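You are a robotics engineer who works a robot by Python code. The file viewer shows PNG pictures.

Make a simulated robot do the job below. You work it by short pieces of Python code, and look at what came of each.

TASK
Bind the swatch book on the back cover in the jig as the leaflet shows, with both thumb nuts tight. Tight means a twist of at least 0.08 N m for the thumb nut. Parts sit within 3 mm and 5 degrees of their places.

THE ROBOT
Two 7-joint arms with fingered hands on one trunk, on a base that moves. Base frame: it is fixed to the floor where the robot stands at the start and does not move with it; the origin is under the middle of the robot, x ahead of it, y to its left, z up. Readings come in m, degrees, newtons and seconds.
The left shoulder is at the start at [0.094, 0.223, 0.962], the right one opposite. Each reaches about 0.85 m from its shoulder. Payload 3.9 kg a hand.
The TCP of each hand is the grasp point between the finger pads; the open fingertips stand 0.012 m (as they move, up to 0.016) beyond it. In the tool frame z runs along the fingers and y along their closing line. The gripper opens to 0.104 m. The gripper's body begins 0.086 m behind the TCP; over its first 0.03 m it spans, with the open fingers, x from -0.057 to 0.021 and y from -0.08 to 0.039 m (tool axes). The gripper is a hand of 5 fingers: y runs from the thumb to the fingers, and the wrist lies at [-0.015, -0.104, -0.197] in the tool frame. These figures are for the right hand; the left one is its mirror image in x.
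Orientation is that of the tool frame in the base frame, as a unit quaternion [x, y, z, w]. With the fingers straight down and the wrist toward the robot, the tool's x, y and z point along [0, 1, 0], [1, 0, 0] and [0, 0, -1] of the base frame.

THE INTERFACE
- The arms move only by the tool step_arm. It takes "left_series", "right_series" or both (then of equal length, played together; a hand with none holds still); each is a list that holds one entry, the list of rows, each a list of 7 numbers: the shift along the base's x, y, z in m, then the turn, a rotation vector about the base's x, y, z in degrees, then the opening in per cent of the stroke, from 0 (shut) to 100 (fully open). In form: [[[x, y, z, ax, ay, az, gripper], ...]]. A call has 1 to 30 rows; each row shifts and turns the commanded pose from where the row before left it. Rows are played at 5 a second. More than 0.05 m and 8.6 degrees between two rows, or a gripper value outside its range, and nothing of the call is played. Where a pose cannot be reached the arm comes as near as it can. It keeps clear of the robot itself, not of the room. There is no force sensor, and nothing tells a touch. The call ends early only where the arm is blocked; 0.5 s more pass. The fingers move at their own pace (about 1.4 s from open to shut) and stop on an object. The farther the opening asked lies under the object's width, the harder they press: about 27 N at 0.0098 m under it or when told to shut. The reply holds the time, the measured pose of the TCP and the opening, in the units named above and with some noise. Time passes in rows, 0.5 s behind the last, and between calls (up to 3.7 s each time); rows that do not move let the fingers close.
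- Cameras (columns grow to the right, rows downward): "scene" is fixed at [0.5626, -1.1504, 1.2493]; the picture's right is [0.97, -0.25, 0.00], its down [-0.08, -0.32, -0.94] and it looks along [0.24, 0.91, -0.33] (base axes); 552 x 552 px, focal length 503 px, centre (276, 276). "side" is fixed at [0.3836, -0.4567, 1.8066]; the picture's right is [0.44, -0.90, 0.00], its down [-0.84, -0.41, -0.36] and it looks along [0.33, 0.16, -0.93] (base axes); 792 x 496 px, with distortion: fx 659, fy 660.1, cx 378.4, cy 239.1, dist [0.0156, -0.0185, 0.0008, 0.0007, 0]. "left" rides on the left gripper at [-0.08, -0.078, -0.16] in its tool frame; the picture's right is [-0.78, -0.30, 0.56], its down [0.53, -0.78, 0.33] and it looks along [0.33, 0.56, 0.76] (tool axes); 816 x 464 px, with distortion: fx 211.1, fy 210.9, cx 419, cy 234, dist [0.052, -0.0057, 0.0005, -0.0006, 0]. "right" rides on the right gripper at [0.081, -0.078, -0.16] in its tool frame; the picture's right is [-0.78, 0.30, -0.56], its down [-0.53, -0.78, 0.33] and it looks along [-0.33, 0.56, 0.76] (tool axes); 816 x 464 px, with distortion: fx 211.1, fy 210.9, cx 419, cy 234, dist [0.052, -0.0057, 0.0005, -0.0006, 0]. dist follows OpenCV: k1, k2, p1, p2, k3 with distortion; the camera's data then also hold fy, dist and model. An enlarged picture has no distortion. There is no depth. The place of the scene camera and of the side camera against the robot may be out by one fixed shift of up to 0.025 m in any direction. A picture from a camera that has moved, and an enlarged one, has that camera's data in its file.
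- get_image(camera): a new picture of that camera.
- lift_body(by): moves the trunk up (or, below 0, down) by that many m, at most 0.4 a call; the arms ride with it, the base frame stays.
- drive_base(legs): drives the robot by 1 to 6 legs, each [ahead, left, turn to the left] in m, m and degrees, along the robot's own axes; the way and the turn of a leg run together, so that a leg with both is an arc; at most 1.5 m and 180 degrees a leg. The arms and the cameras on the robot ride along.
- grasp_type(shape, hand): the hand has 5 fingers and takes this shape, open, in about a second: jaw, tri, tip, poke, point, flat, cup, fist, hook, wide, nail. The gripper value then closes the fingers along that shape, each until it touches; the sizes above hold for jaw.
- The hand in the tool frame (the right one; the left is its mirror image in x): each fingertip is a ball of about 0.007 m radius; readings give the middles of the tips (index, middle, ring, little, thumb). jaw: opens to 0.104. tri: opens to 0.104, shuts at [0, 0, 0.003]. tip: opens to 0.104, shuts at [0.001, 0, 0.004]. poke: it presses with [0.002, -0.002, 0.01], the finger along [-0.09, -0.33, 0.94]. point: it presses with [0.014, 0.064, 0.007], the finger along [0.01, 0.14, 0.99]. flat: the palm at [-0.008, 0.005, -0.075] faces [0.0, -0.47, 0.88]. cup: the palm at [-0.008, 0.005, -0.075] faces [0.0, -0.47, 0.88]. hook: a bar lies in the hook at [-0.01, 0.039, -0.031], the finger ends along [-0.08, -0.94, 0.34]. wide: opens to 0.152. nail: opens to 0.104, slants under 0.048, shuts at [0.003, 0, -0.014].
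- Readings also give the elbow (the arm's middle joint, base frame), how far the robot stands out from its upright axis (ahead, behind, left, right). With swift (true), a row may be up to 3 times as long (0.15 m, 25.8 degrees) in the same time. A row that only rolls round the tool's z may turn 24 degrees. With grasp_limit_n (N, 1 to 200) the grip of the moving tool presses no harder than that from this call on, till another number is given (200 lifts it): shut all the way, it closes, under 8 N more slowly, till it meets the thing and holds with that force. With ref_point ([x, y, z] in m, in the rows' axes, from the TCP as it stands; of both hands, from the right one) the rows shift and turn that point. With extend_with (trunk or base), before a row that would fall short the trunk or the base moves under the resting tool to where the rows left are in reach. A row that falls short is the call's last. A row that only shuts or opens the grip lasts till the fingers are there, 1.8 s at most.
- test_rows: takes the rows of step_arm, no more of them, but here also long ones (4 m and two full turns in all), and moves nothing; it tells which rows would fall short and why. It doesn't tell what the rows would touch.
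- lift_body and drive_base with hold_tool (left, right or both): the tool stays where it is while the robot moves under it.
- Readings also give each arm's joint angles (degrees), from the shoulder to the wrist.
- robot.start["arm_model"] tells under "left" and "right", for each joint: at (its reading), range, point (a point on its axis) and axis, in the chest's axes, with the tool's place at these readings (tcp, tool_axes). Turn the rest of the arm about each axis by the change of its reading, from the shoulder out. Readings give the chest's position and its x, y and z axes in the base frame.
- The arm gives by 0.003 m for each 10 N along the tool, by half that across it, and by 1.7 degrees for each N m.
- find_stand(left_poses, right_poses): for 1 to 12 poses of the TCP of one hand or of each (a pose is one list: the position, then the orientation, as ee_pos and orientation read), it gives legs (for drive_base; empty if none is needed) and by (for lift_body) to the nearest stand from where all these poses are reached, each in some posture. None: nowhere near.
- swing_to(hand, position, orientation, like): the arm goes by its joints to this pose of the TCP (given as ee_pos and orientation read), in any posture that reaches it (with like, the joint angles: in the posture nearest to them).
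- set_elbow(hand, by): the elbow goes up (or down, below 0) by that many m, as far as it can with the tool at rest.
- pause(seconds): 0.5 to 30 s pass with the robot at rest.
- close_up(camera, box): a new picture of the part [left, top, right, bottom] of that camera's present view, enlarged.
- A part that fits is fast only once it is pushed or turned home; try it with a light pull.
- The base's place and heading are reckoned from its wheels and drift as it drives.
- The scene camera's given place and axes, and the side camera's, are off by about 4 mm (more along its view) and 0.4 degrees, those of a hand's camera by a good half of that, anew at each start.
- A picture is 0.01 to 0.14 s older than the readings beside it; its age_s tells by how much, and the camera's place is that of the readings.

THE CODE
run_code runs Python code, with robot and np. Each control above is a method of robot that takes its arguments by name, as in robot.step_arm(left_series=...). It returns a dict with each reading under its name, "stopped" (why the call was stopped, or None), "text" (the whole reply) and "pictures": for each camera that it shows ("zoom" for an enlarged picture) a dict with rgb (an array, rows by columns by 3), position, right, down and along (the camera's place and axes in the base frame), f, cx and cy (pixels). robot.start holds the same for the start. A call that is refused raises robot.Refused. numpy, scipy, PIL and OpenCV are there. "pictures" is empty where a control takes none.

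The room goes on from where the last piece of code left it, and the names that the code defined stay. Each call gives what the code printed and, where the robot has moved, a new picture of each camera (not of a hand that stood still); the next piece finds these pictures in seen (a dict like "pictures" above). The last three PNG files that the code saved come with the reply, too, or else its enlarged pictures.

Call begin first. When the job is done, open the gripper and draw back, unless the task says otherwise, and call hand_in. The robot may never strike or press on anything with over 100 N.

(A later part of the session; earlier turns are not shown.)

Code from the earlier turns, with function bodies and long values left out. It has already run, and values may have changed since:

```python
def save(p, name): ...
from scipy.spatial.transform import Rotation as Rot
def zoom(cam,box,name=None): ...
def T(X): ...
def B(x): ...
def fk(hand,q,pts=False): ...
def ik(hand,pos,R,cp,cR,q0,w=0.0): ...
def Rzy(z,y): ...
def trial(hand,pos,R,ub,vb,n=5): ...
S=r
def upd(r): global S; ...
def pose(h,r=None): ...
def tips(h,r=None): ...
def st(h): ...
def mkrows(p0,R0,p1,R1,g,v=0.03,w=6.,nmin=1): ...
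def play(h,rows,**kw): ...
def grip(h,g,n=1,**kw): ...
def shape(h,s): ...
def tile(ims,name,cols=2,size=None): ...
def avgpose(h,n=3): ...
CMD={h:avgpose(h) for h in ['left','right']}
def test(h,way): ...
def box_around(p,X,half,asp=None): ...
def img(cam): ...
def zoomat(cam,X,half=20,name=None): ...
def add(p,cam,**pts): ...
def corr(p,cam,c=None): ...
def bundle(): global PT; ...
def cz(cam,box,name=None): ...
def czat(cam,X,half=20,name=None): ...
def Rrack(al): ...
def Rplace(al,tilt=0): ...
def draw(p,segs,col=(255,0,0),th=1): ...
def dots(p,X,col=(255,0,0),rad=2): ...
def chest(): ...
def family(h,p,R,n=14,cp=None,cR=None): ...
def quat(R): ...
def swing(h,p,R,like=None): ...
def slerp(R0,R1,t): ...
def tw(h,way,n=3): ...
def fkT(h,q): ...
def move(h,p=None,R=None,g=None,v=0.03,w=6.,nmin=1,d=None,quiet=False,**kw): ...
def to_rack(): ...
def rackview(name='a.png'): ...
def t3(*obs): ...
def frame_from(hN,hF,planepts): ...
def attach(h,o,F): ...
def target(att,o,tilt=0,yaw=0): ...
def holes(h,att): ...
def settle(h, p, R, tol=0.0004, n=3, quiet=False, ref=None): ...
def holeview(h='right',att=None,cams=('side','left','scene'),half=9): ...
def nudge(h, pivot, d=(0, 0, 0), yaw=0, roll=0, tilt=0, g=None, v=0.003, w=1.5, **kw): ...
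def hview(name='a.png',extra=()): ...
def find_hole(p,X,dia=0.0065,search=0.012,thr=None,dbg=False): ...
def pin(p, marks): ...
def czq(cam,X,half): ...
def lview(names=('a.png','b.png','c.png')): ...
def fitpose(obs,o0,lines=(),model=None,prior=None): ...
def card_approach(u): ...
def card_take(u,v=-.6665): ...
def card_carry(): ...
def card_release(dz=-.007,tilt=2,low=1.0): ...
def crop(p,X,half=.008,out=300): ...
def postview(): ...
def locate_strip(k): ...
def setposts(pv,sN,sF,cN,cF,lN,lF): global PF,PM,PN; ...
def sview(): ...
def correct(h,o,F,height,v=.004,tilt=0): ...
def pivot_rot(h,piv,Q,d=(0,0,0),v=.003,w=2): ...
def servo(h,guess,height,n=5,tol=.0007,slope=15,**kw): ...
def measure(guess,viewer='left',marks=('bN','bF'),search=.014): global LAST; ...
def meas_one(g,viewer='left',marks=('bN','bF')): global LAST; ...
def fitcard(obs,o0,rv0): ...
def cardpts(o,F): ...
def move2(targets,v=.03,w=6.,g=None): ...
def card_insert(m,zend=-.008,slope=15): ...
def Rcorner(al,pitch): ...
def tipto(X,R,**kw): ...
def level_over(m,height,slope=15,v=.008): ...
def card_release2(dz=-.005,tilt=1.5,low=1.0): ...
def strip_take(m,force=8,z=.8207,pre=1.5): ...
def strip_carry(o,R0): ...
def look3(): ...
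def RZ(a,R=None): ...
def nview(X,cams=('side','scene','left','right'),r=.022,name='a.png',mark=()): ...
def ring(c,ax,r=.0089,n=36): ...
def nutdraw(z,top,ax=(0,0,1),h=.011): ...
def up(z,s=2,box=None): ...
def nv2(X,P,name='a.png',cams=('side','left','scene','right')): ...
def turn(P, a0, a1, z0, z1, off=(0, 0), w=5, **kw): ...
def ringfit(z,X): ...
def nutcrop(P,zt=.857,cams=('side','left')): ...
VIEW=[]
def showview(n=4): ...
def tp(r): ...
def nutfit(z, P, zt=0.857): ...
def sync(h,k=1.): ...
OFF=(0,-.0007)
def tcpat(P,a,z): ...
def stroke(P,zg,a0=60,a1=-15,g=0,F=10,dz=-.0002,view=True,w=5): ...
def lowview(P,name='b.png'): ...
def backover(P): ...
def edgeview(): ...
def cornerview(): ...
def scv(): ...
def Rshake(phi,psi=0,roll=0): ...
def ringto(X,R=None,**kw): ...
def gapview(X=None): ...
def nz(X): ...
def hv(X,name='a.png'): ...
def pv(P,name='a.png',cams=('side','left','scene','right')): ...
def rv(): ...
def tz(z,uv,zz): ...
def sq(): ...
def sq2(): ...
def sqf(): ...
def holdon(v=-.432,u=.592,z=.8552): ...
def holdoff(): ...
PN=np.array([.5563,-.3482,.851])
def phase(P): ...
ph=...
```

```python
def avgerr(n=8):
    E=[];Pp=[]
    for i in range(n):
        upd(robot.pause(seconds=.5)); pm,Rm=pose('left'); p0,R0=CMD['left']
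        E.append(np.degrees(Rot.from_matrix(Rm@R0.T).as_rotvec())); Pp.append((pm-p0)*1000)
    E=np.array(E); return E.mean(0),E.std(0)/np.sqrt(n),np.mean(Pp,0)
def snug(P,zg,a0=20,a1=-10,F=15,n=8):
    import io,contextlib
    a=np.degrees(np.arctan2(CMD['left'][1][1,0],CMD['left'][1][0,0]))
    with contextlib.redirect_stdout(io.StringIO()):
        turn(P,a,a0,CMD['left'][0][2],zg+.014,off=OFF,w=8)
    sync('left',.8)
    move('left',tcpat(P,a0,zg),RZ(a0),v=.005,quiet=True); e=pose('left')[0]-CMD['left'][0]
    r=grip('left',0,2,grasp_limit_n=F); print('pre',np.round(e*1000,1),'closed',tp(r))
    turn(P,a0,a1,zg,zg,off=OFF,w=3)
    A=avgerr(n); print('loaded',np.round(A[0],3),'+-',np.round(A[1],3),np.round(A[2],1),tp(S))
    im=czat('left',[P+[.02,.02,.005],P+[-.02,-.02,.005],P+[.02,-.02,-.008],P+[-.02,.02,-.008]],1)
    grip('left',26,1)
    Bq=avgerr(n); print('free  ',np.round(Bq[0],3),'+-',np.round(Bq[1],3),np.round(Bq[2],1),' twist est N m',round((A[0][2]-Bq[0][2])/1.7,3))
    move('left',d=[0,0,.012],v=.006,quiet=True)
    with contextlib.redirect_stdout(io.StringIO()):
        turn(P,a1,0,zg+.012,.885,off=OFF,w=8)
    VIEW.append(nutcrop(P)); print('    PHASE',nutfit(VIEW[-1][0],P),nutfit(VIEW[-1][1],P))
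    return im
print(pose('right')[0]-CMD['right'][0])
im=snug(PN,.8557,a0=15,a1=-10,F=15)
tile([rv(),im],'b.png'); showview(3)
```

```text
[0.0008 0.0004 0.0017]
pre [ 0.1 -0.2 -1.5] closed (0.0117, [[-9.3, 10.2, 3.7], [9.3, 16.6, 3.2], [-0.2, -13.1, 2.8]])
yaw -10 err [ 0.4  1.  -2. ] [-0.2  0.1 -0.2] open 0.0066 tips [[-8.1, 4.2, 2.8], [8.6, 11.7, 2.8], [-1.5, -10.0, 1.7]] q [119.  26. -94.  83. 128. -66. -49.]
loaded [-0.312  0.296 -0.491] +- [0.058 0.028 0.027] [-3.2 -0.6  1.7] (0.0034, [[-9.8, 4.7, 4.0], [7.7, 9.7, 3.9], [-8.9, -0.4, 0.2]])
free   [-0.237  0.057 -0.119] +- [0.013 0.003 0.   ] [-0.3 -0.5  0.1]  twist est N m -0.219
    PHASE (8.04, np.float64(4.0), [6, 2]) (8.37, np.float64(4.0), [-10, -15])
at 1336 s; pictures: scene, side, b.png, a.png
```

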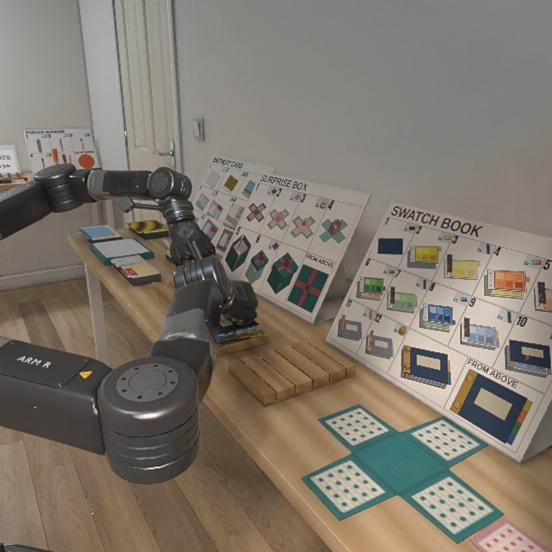

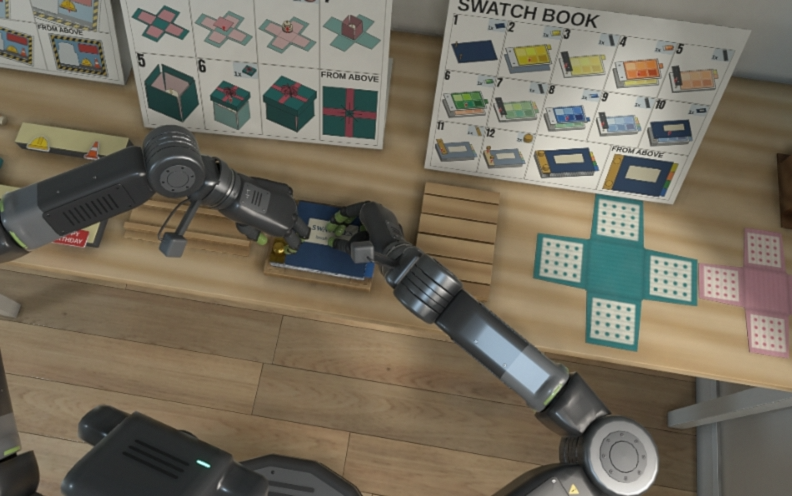

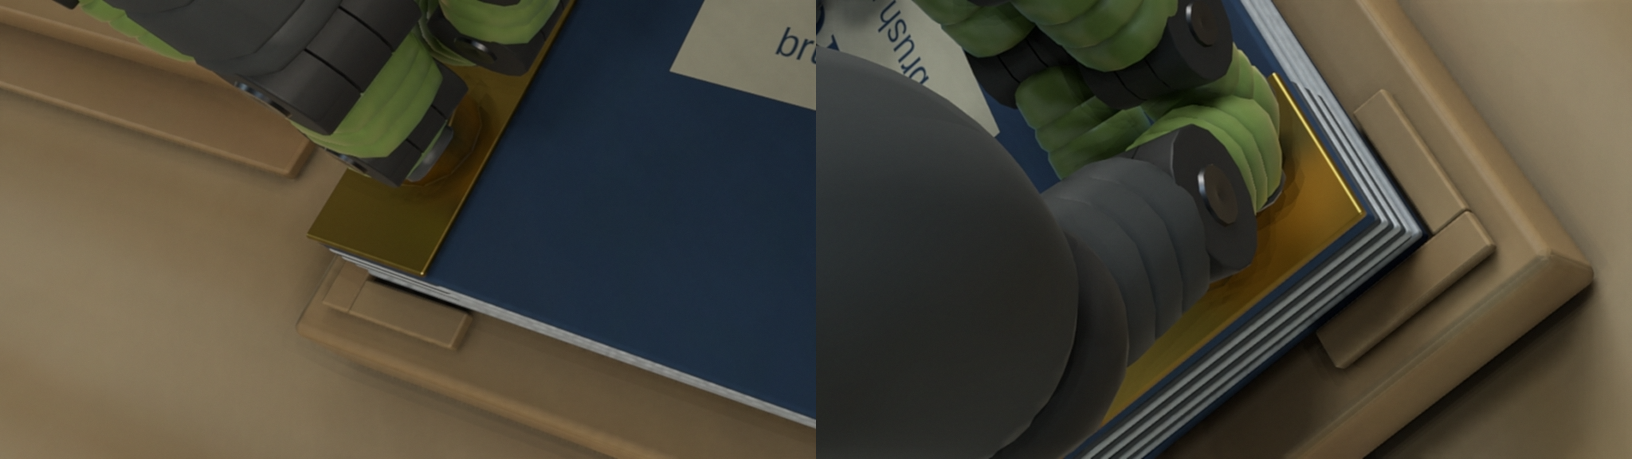

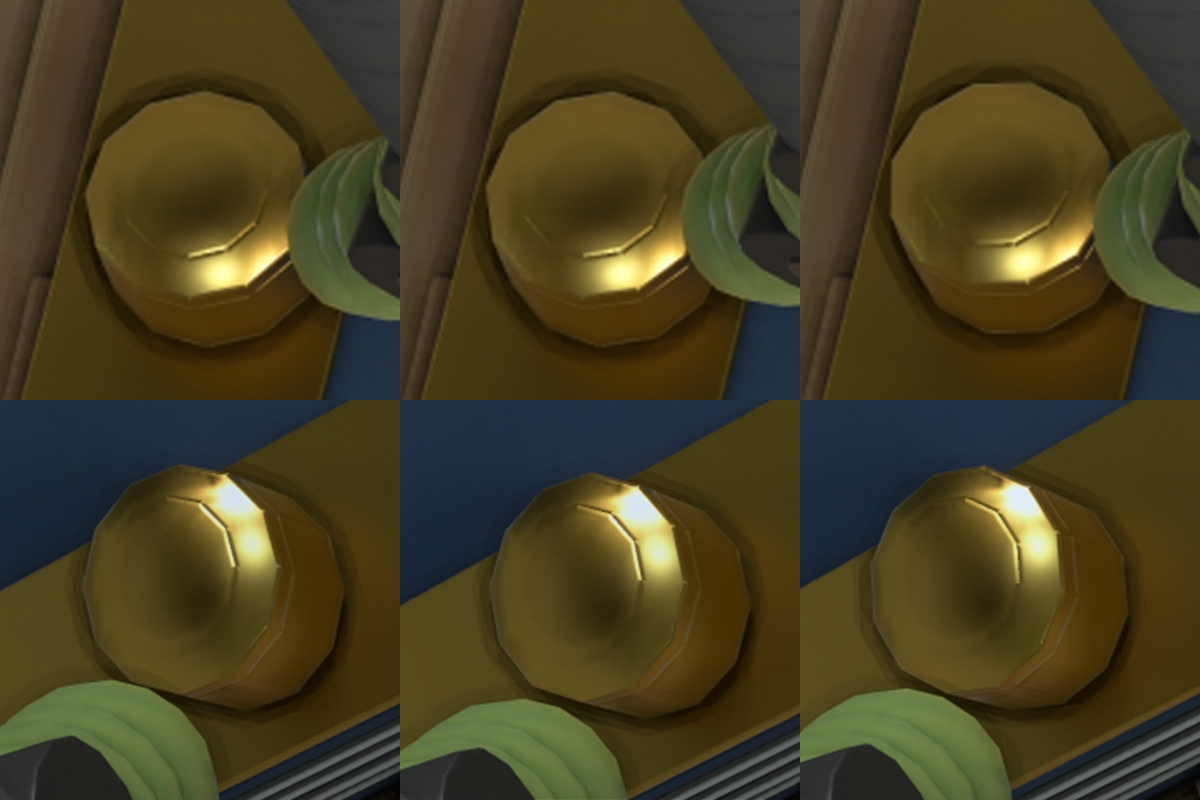

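```python
def quick(P,zg,a0=14,a1=-10,F=20,w=4,off=None):
    import io,contextlib
    off=OFF if off is None else off
    a=np.degrees(np.arctan2(CMD['left'][1][1,0],CMD['left'][1][0,0]))
    with contextlib.redirect_stdout(io.StringIO()):
        turn(P,a,a0,CMD['left'][0][2],zg+.014,off=off,w=8)
    sync('left',.8)
    at=lambda a: np.array([P[0],P[1],zg])+Rot.from_euler('z',a,degrees=True).apply([off[0],off[1],0])
    move('left',at(a0),RZ(a0),v=.005,quiet=True); e=pose('left')[0]-CMD['left'][0]
    r0=np.degrees(Rot.from_matrix(pose('left')[1]@CMD['left'][1].T).as_rotvec())
    p0,R0=CMD['left']; rows=[[0,0,0,0,0,0,0.]]
    n=int(np.ceil(abs(a1-a0)/w))
    for i in range(1,n+1):
        a=a0+(a1-a0)*i/n; p,R=at(a),RZ(a); rows+=mkrows(p0,R0,p,R,0.,v=.05,w=8.5); p0,R0=p,R
    r=play('left',rows,grasp_limit_n=F); CMD['left']=(p0,R0); pm,Rm=pose('left')
    r1=np.degrees(Rot.from_matrix(Rm@R0.T).as_rotvec()); t=tp(r)
    grip('left',26,1)
    r2=np.degrees(Rot.from_matrix(pose('left')[1]@R0.T).as_rotvec())
    print('pre',np.round(e*1000,1),'end err',np.round((pm-p0)*1000,1),'rot loaded',np.round(r1,2),'free',np.round(r2,2),t)
    move('left',d=[0,0,.012],v=.006,quiet=True)
    with contextlib.redirect_stdout(io.StringIO()):
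        turn(P,a1,0,zg+.012,.885,off=off,w=8)
    VIEW.append(nutcrop(P)); print('    PHASE',nutfit(VIEW[-1][0],P),nutfit(VIEW[-1][1],P))
move('right',d=[0,0,-.002],v=.003)
PN=np.array([.5568,-.3483,.851])
quick(PN,.8552,F=20)
save(rv(),'b.png'); showview(3)
```

```text
right at [ 0.5926 -0.4331  0.8573] err mm [ 0.6 -1.1  4.1] deg [ 0.2 -0.1  0.3] open 0.0052 q [ 100.   54.  -79.  114. -111.   44.  -97.]
pre [-0.5  0.2  0.2] end err [3.  0.3 0.1] rot loaded [-0.53 -0.23 -0.12] free [-0.31  0.19 -0.12] (0.0069, [[-9.1, 9.1, 3.5], [8.3, 8.8, 2.1], [-4.0, -9.3, 2.6]])
    PHASE (7.82, np.float64(6.0), [1, 19]) (8.37, np.float64(4.0), [25, -29])
at 1344 s; pictures: scene, side, b.png, a.png
```

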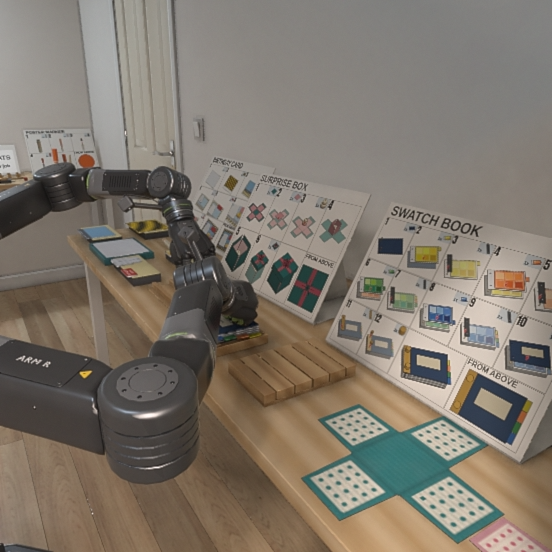

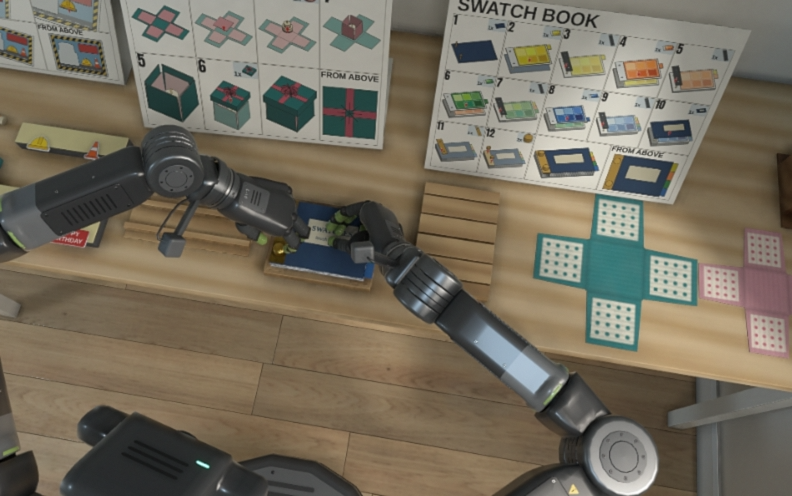

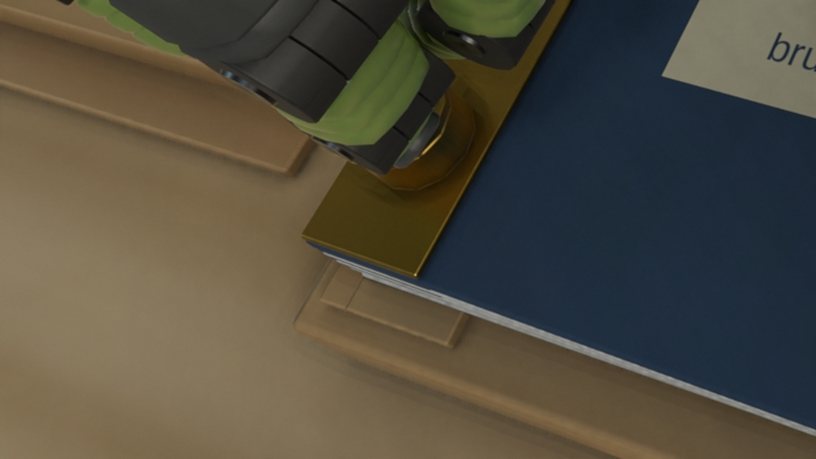

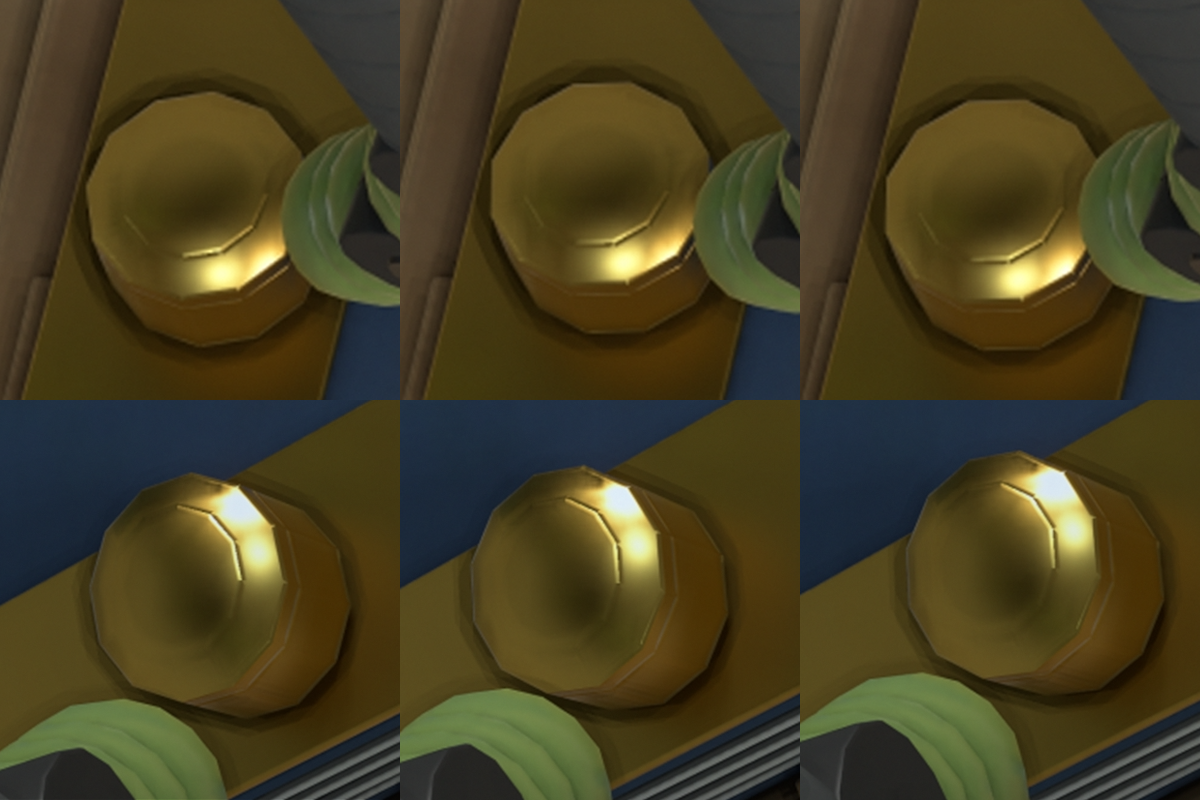

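```python
PN=np.array([.5563,-.3483,.851])
for i in range(3):
    quick(PN,.8552,a0=10,a1=-10,F=12)
save(rv(),'b.png'); showview(4)
```

```text
pre [0.3 0.2 0.6] end err [ 0.7  0.4 -0.4] rot loaded [-0.53 -0.23 -0.  ] free [-0.47 -0.    0.22] (0.01, [[-8.5, 11.8, 3.6], [10.2, 11.2, 3.5], [-2.6, -7.6, 2.0]])
    PHASE (7.98, np.float64(6.0), [3, 13]) (8.46, np.float64(4.0), [4, 1])
pre [-1.  -1.1  1.1] end err [2.6 0.1 0.7] rot loaded [-0.69 -0.42 -0.  ] free [-0.5  -0.12 -0.  ] (0.0097, [[-9.3, 10.3, 2.1], [9.4, 8.2, 3.0], [-0.9, -10.0, 2.6]])
    PHASE (7.93, np.float64(6.0), [3, 13]) (8.17, np.float64(3.0), [21, -8])
pre [ 1.  -0.   0.1] end err [ 0.8  0.2 -1.1] rot loaded [-0.42  0.22 -0.23] free [-0.31  0.19 -0.12] (0.0095, [[-7.4, 7.9, 1.8], [8.0, 13.1, 3.5], [-2.3, -10.1, 1.2]])
    PHASE (7.99, np.float64(5.0), [3, 13]) (8.22, np.float64(3.0), [26, -9])
at 1367 s; pictures: scene, side, b.png, a.png
```

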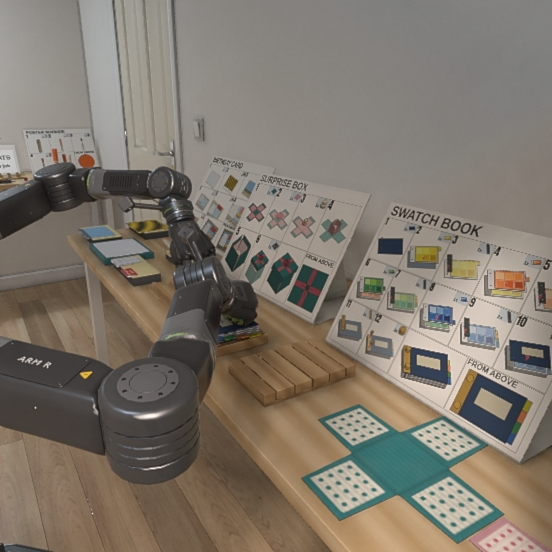

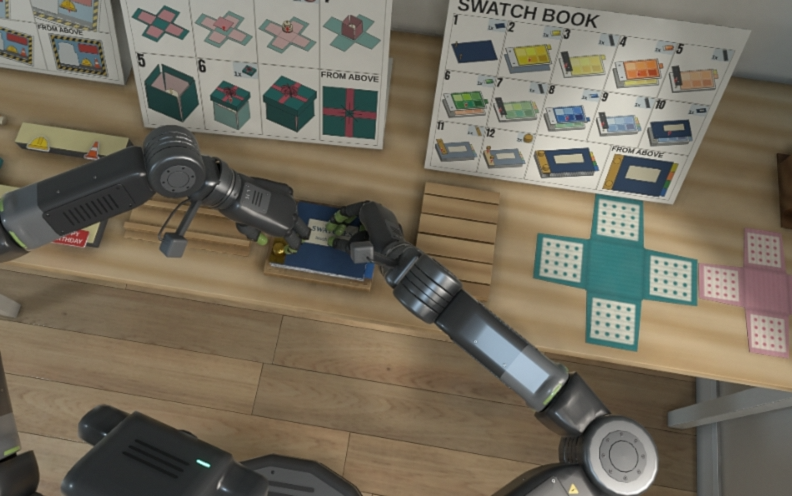

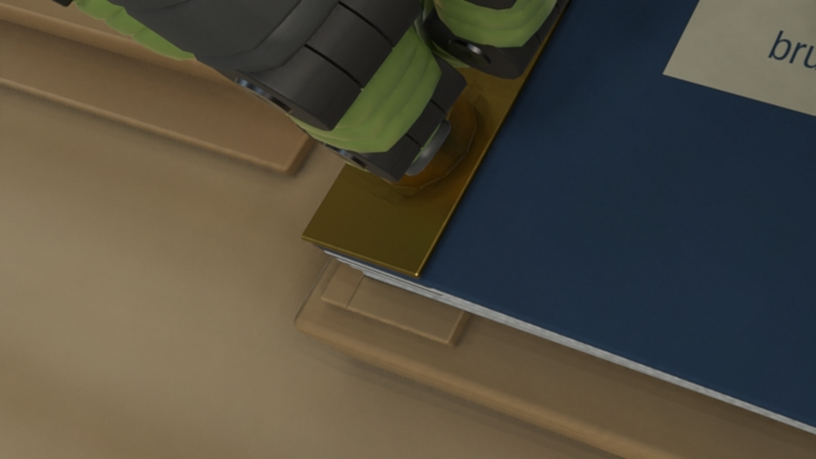

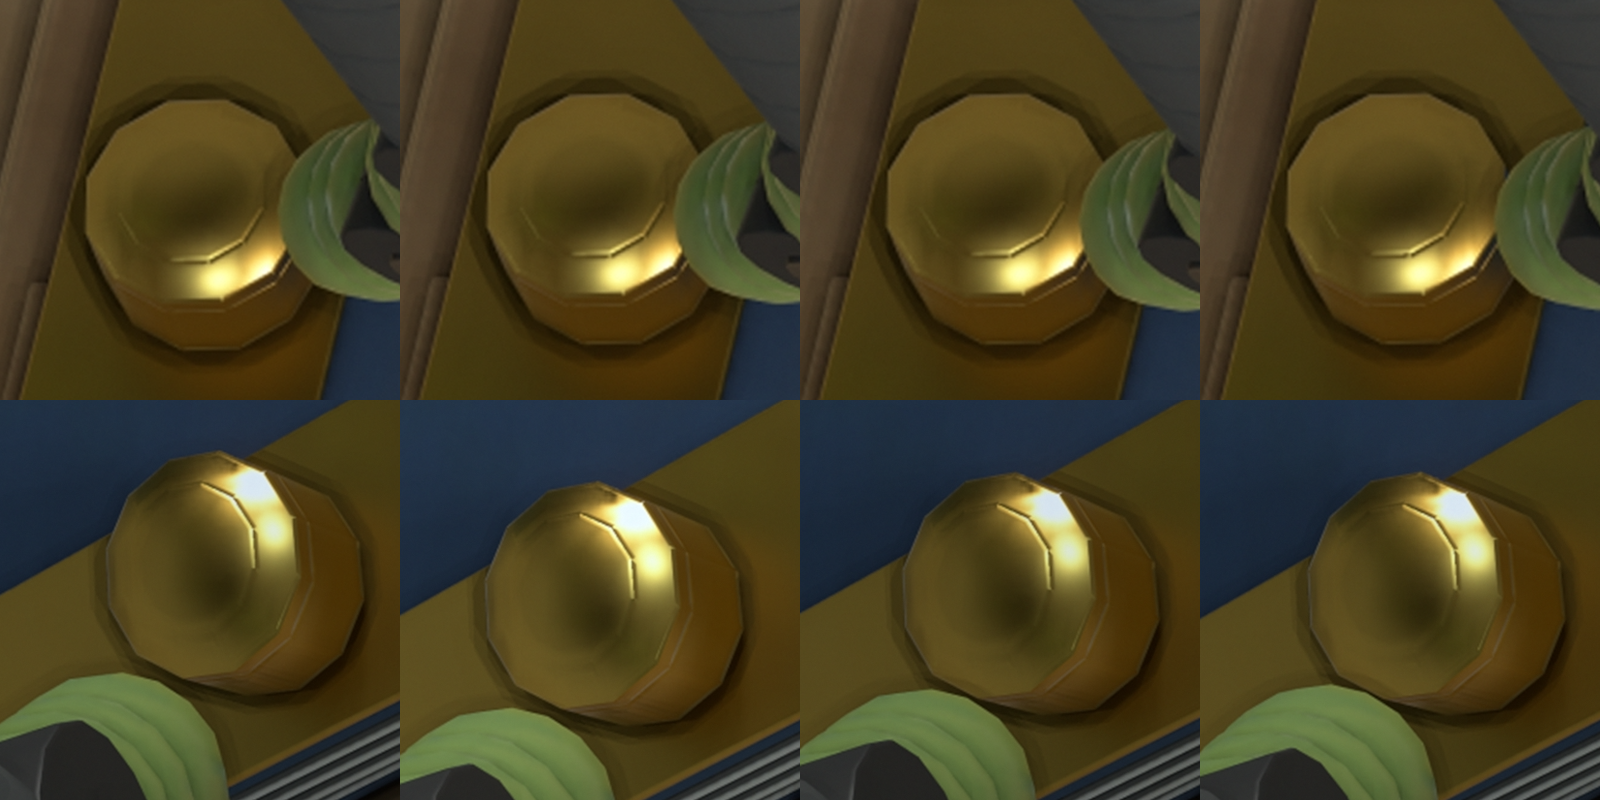

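```python
def brisk(P,zg,a0=25,a1=-10,F=22,n=2,off=None):
    import io,contextlib
    off=OFF if off is None else off
    a=np.degrees(np.arctan2(CMD['left'][1][1,0],CMD['left'][1][0,0]))
    with contextlib.redirect_stdout(io.StringIO()):
        turn(P,a,a0,CMD['left'][0][2],zg+.014,off=off,w=8)
    sync('left',.8)
    p=np.array([P[0],P[1],zg])+Rot.from_euler('z',(a0+a1)/2,degrees=True).apply([off[0],off[1],0])
    move('left',p,RZ(a0),v=.005,quiet=True); e=pose('left')[0]-CMD['left'][0]
    rows=[[0,0,0,0,0,0,0.]]+[[0,0,0,0,0,(a1-a0)/n,0.]]*n
    t0=S['clock']
    try: r=play('left',rows,grasp_limit_n=F)
    except robot.Refused as ex:
        print('refused',ex); return
    CMD['left']=(p,RZ(a1)); pm,Rm=pose('left'); R0=RZ(a1)
    r1=np.degrees(Rot.from_matrix(Rm@R0.T).as_rotvec()); t=tp(r); t1=r['clock']; q1=np.array(r['left_joint angles'])
    grip('left',26,1)
    r2=np.degrees(Rot.from_matrix(pose('left')[1]@R0.T).as_rotvec())
    print('pre',np.round(e*1000,1),'end err',np.round((pm-p)*1000,1),'rot loaded',np.round(r1,2),'free',np.round(r2,2),t,'dt',round(t1-t0,2),'dq',np.round(q1-np.array(S['left_joint angles']),2))
    move('left',d=[0,0,.012],v=.006,quiet=True)
    with contextlib.redirect_stdout(io.StringIO()):
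        turn(P,a1,0,zg+.012,.885,off=off,w=8)
    VIEW.append(nutcrop(P)); print('    PHASE',nutfit(VIEW[-1][0],P),nutfit(VIEW[-1][1],P))
print(S['left_orientation'],S['left_joint angles'],pose('right')[0]-CMD['right'][0])
brisk(PN,.8550)
save(rv(),'b.png'); showview(3)
```

```text
[0.989, 0.148, -0.001, -0.001] [124.1, 27.7, -96.3, 86.2, 126.6, -62.2, -36.6] [-0.0001  0.0001  0.0052]
pre [ 0.3 -0.4 -1. ] end err [ 0.   0.9 -1.4] rot loaded [-0.5  -0.12  0.22] free [-0.33  0.08 -0.  ] (0.0086, [[-7.7, 5.8, 3.3], [10.1, 10.6, 0.8], [-7.1, -5.8, 1.0]]) dt 2.2 dq [-0.1  0.3 -0.1  0.5 -0.2  0.4  0.1]
    PHASE (7.9, np.float64(5.0), [2, 10]) (8.38, np.float64(4.0), [12, -9])
at 1374 s; pictures: scene, side, b.png, a.png
```

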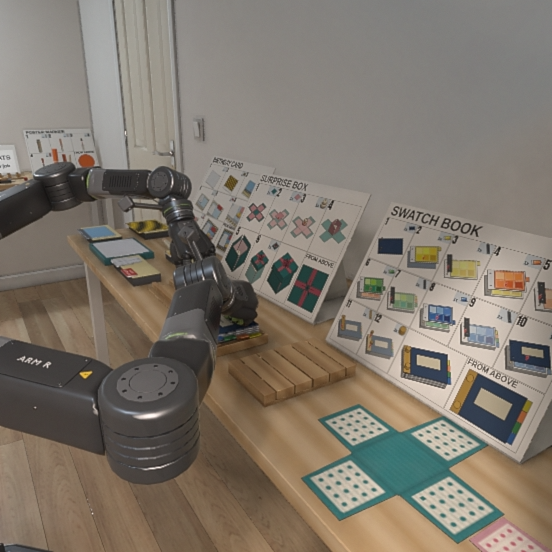

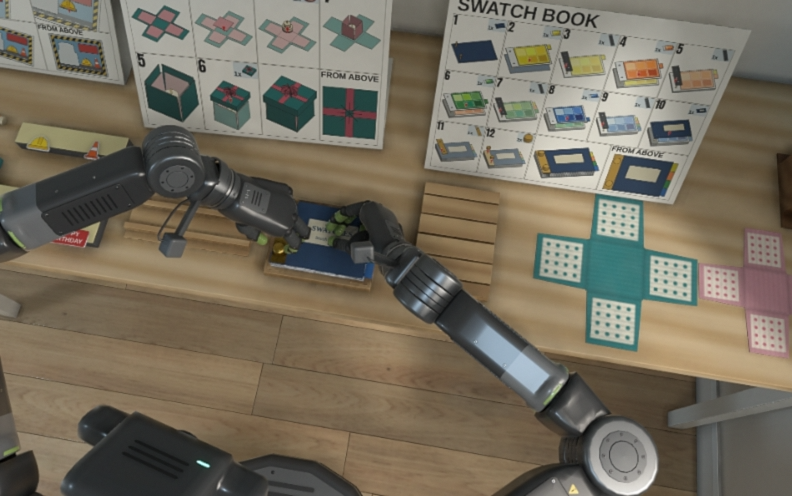

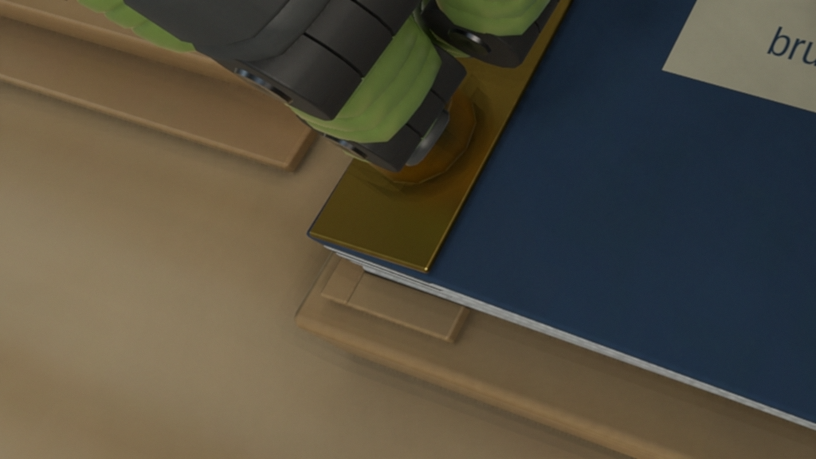

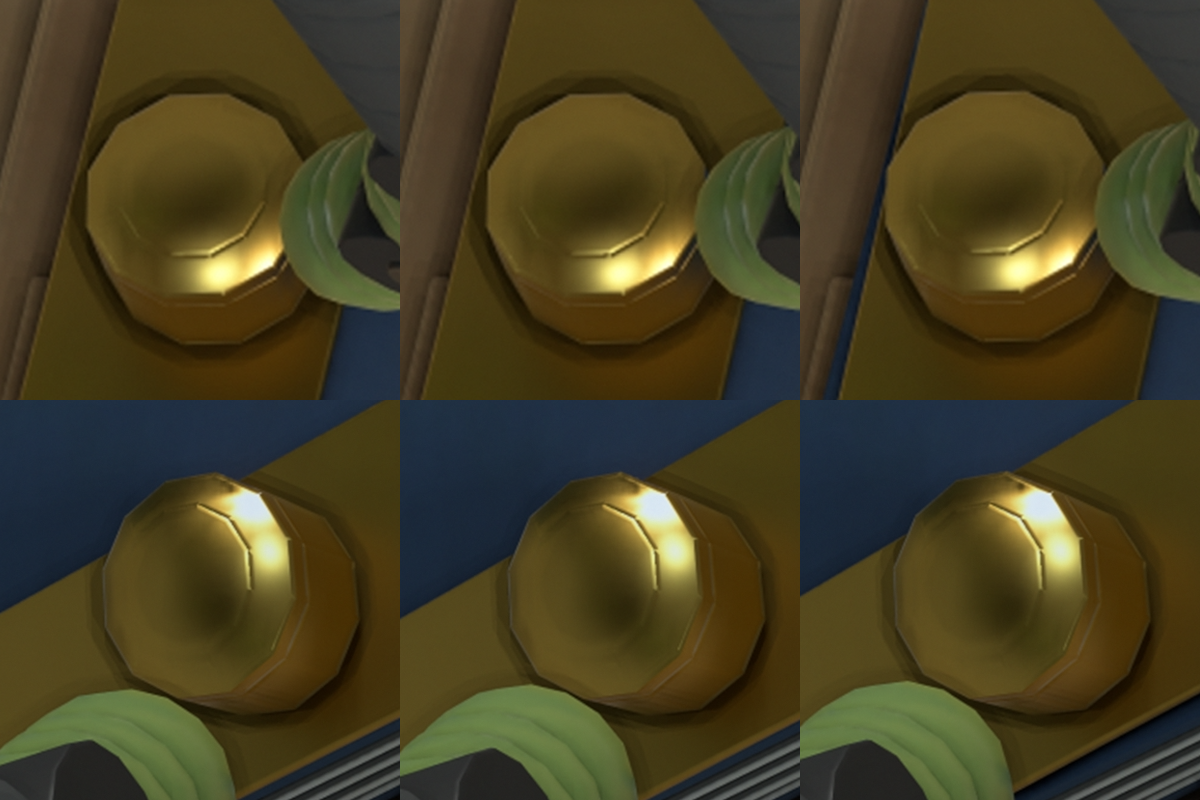

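```python
brisk(PN,.8560,a0=30,a1=-10,F=13,n=2)
brisk(PN,.8560,a0=12,a1=-10,F=27,n=1)
brisk(PN,.8560,a0=18,a1=-10,F=17,n=2,off=(.0015,-.0007))
save(rv(),'b.png'); showview(4)
```

```text
pre [ 1.   0.3 -1.1] end err [ 1.9  0.4 -1. ] rot loaded [-0.22  0.05 -0.35] free [-0.11  0.03 -0.23] (0.0125, [[-7.6, 8.5, 3.0], [8.9, 9.4, 2.0], [-1.4, -9.4, 1.3]]) dt 1.8 dq [-0.2  0.1  0.1  0.   0.   0.1 -0.2]
    PHASE (8.01, np.float64(3.0), [2, 13]) (8.42, np.float64(4.0), [16, -5])
pre [1.2 0.2 0. ] end err [ 0.5 -1.1  5.1] rot loaded [-0.45  0.11  0.11] free [-0.06  0.25 -0.  ] (0.0005, [[-8.0, 2.0, 3.0], [9.5, 1.0, 0.5], [-0.2, -1.1, -0.3]]) dt 1.4 dq [ 0.3  0.   0.4 -0.4  0.4 -0.4  0. ]
    PHASE (7.95, np.float64(14.0), [3, 13]) (8.31, np.float64(15.0), [13, -2])
pre [-0.5  0.6  1.1] end err [0.7 2.1 4.4] rot loaded [-1.11  0.27  0.45] free [-0.47 -0.   -0.  ] (0.0005, [[-9.1, 0.0, 2.5], [10.1, -4.8, -1.9], [0.1, 1.1, -0.8]]) dt 1.8 dq [ 0.1  0.2  0.4 -0.4  0.6 -0.1 -0.1]
    PHASE (8.07, np.float64(15.0), [3, 13]) (8.41, np.float64(15.0), [3, -4])
at 1396 s; pictures: scene, side, b.png, a.png
```

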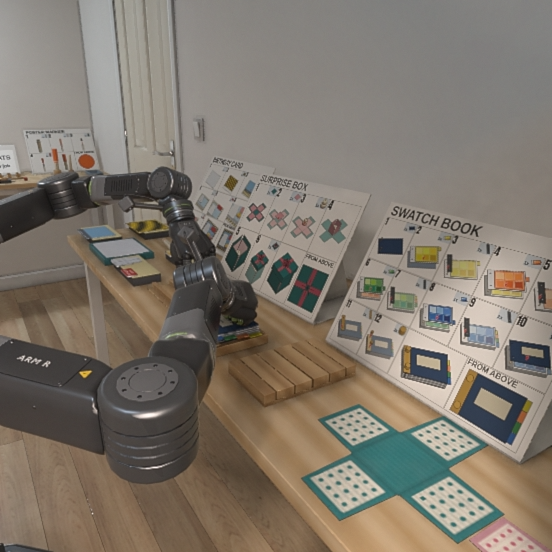

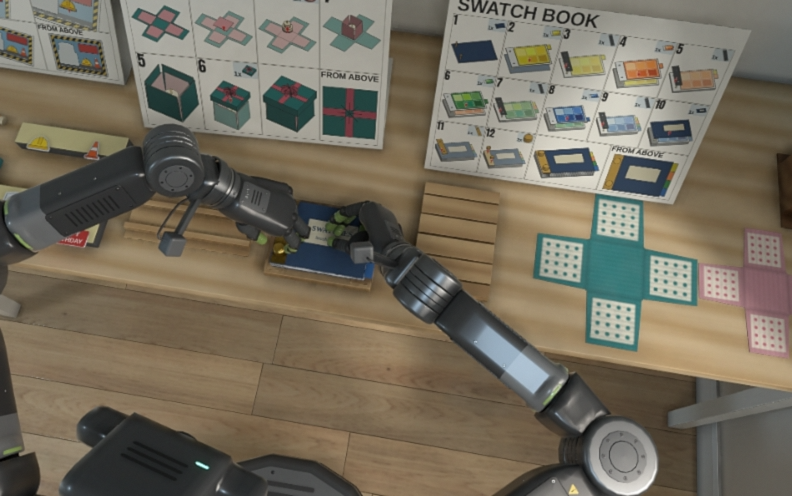

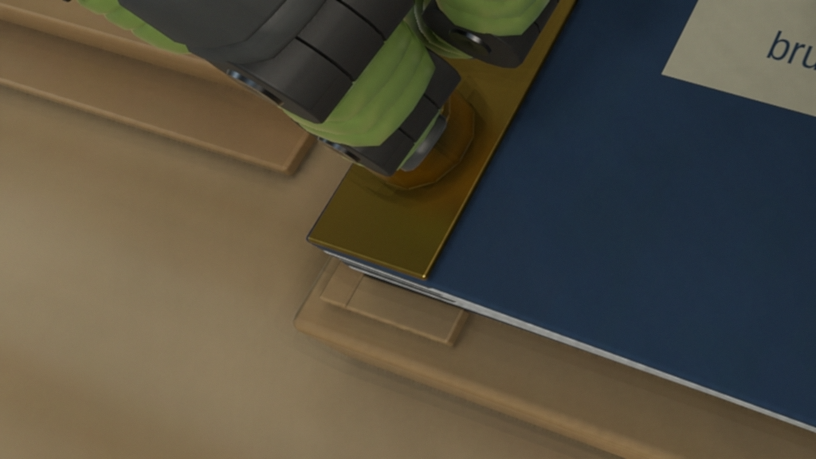

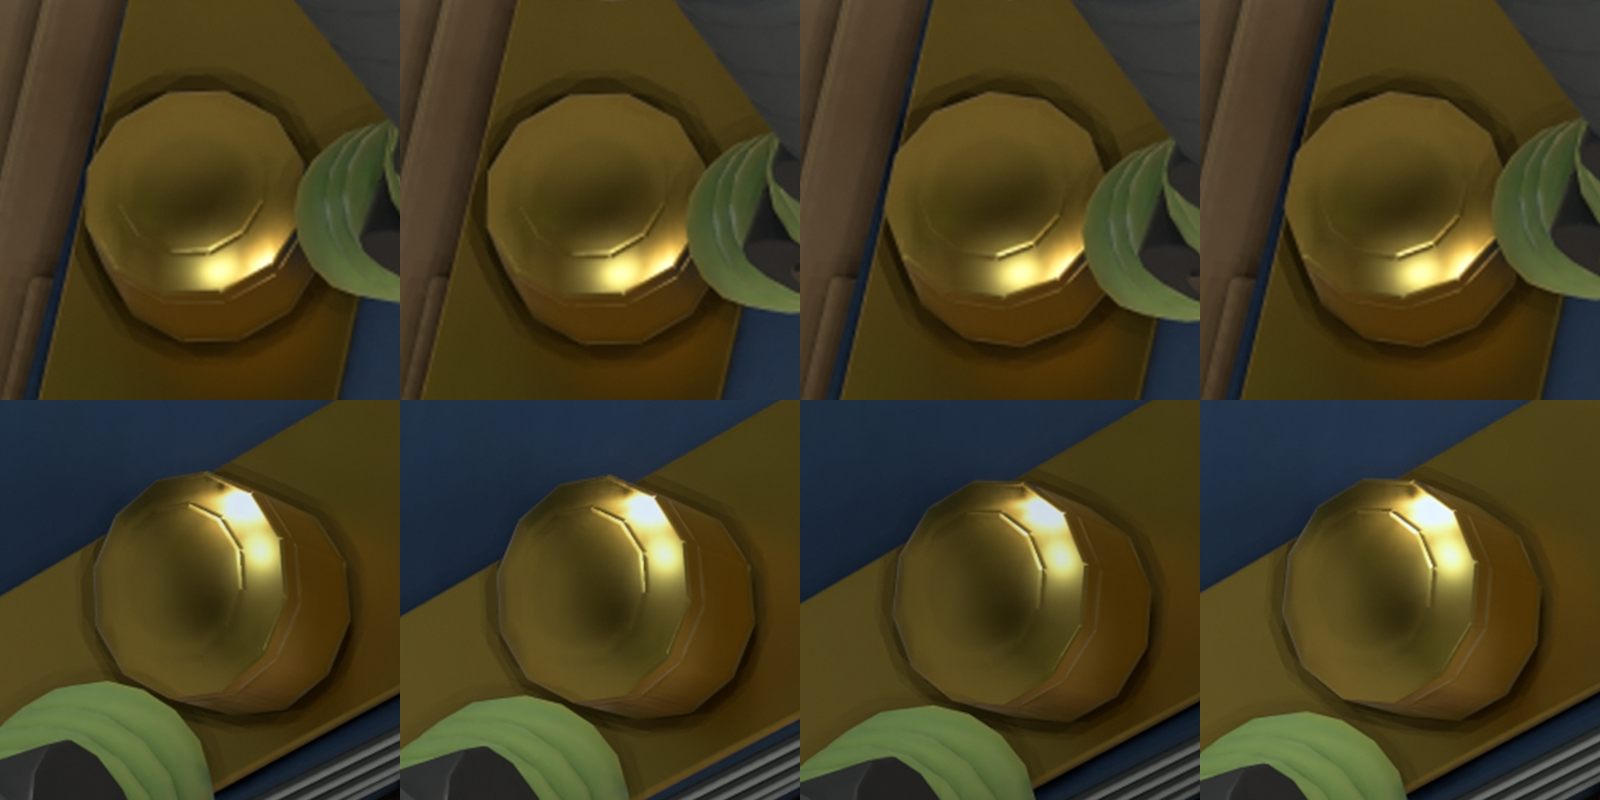

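```python
print(pose('right')[0]-CMD['right'][0])
for i in range(3):
    brisk(PN,.8547,a0=12,a1=-10,F=27,n=1)
save(rv(),'b.png'); showview(4)
```

```text
[0.0011 0.0007 0.0055]
pre [0.9 1.5 0.3] end err [-2.7  0.7 -1.8] rot loaded [-0.2   0.16 -0.35] free [-0.39 -0.14 -0.23] (0.0075, [[-6.0, 6.0, 1.6], [9.9, 8.5, 2.9], [-9.3, 3.5, -3.7]]) dt 1.9 dq [-0.1  0.1 -0.1  0.3  0.   0.   0.2]
    PHASE (8.0, np.float64(10.0), [-4, 11]) (7.68, np.float64(10.0), [12, -4])
pre [-0.3 -0.4 -1. ] end err [-5.9  0.1 -1.7] rot loaded [-0.59  0.49 -0.12] free [-0.5   0.36  0.22] (0.0095, [[-7.2, 5.8, 2.0], [12.5, 10.3, 3.0], [-8.7, 3.5, -3.4]]) dt 1.8 dq [-0.3  0.2  0.   0.6  0.1  0.3  0. ]
    PHASE (7.88, np.float64(10.0), [-5, 3]) (8.16, np.float64(9.0), [2, 20])
pre [-1.2  0.3  0. ] end err [-0.7  0.6  0. ] rot loaded [-0.45  0.11  0.34] free [-0.22  0.05  0.11] (0.0065, [[-9.3, 2.5, 2.4], [10.4, 10.1, 3.5], [-7.0, -6.6, 1.3]]) dt 2.0 dq [-0.2  0.2  0.1  0.2 -0.1  0.3  0.1]
    PHASE (7.96, np.float64(11.0), [1, 7]) (7.55, np.float64(10.0), [16, -12])
at 1417 s; pictures: scene, side, b.png, a.png
```

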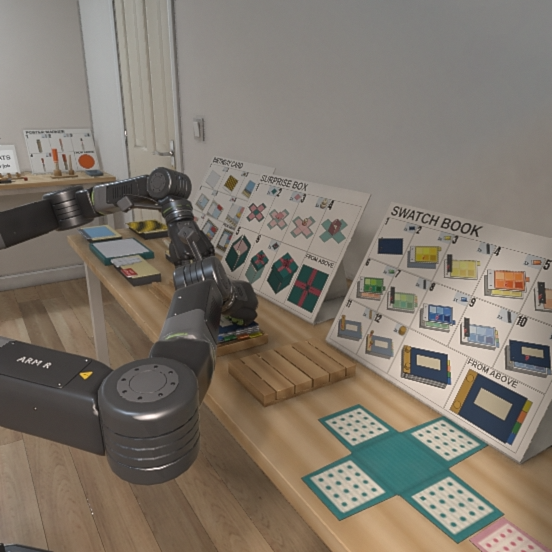

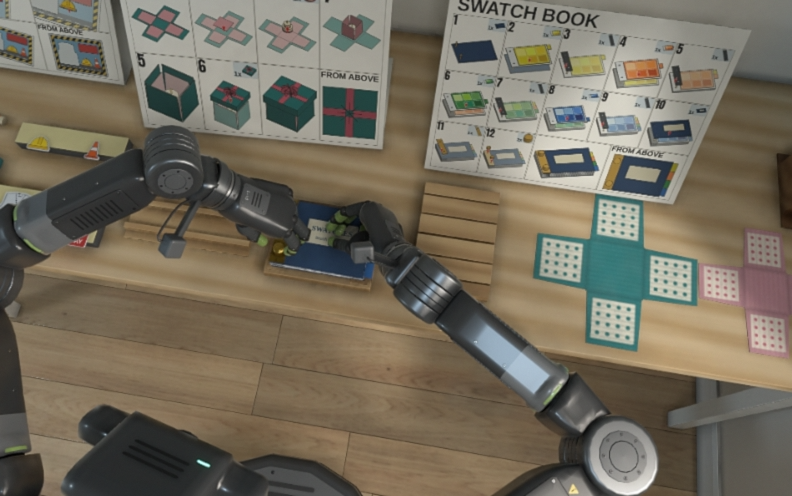

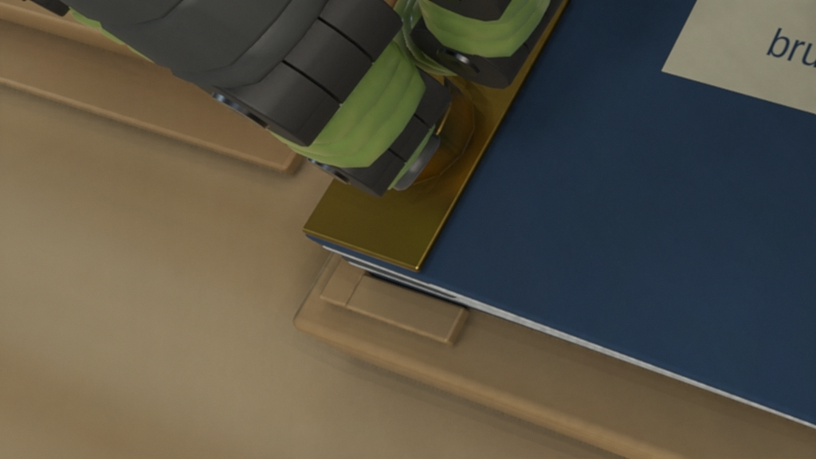

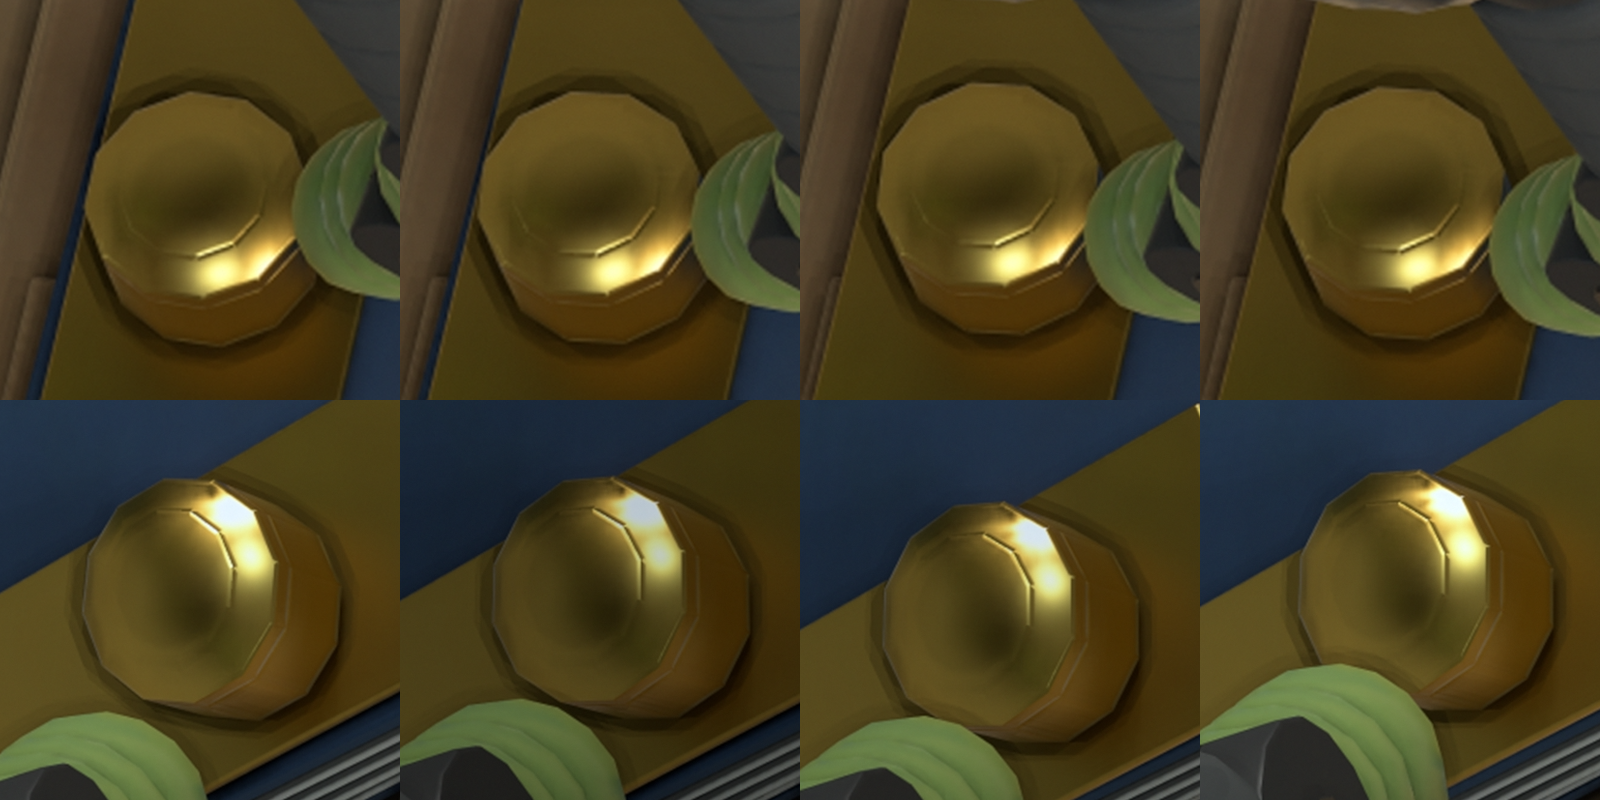

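```python
def flick(P,zg,s=.007,a0=10,a1=-10,F=20,n=1,t=0.,oy=-.0007,view=True,dz=0.):
    import io,contextlib
    a=np.degrees(np.arctan2(CMD['left'][1][1,0],CMD['left'][1][0,0]))
    with contextlib.redirect_stdout(io.StringIO()):
        turn(P,a,a0,CMD['left'][0][2],zg+.014,off=(s,oy),w=8)
    sync('left',.8)
    at=lambda a,s,z: np.array([P[0],P[1],z])+Rot.from_euler('z',a,degrees=True).apply([s,oy,0])
    move('left',at(a0,s,zg),RZ(a0),v=.005,quiet=True); e=pose('left')[0]-CMD['left'][0]
    p0,R0=CMD['left']; rows=[[0,0,0,0,0,0,0.]]
    for i in range(1,n+1):
        a=a0+(a1-a0)*i/n; p,R=at(a,s+t*i/n,zg+dz*i/n),RZ(a); rows+=mkrows(p0,R0,p,R,0.,v=.05,w=25); p0,R0=p,R
    r=play('left',rows,grasp_limit_n=F,swift=True); CMD['left']=(p0,R0); pm,Rm=pose('left')
    r1=np.degrees(Rot.from_matrix(Rm@R0.T).as_rotvec()); tt=tp(r)
    im=czat('left',[P+[.02,.02,.005],P+[-.02,-.02,.005],P+[.02,-.02,-.008],P+[-.02,.02,-.008]],1) if view else None
    grip('left',26,1)
    r2=np.degrees(Rot.from_matrix(pose('left')[1]@R0.T).as_rotvec())
    print('pre',np.round(e*1000,1),'end err',np.round((pm-p0)*1000,1),'rot loaded',np.round(r1,2),'free',np.round(r2,2),tt)
    move('left',d=[0,0,.012],v=.006,quiet=True)
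    with contextlib.redirect_stdout(io.StringIO()):
        turn(P,a1,0,zg+.012,.885,off=OFF,w=8)
    VIEW.append(nutcrop(P)); print('    PHASE',nutfit(VIEW[-1][0],P),nutfit(VIEW[-1][1],P))
    return im
PN=np.array([.5567,-.3482,.851])
im=flick(PN,.8552,s=.007,F=20)
tile([rv(),im],'b.png'); showview(3)
```

```text
pre [1.4 1.1 0.7] end err [1.3 2.1 1.6] rot loaded [-0.39 -0.14  0.11] free [-0.36 -0.03  0.11] (0.0048, [[-8.8, 15.1, 4.1], [8.6, 1.1, 1.0], [1.8, -7.2, 2.6]])
    PHASE (7.9, np.float64(9.0), [2, 18]) (8.19, np.float64(9.0), [16, -1])
at 1423 s; pictures: scene, side, b.png, a.png
```

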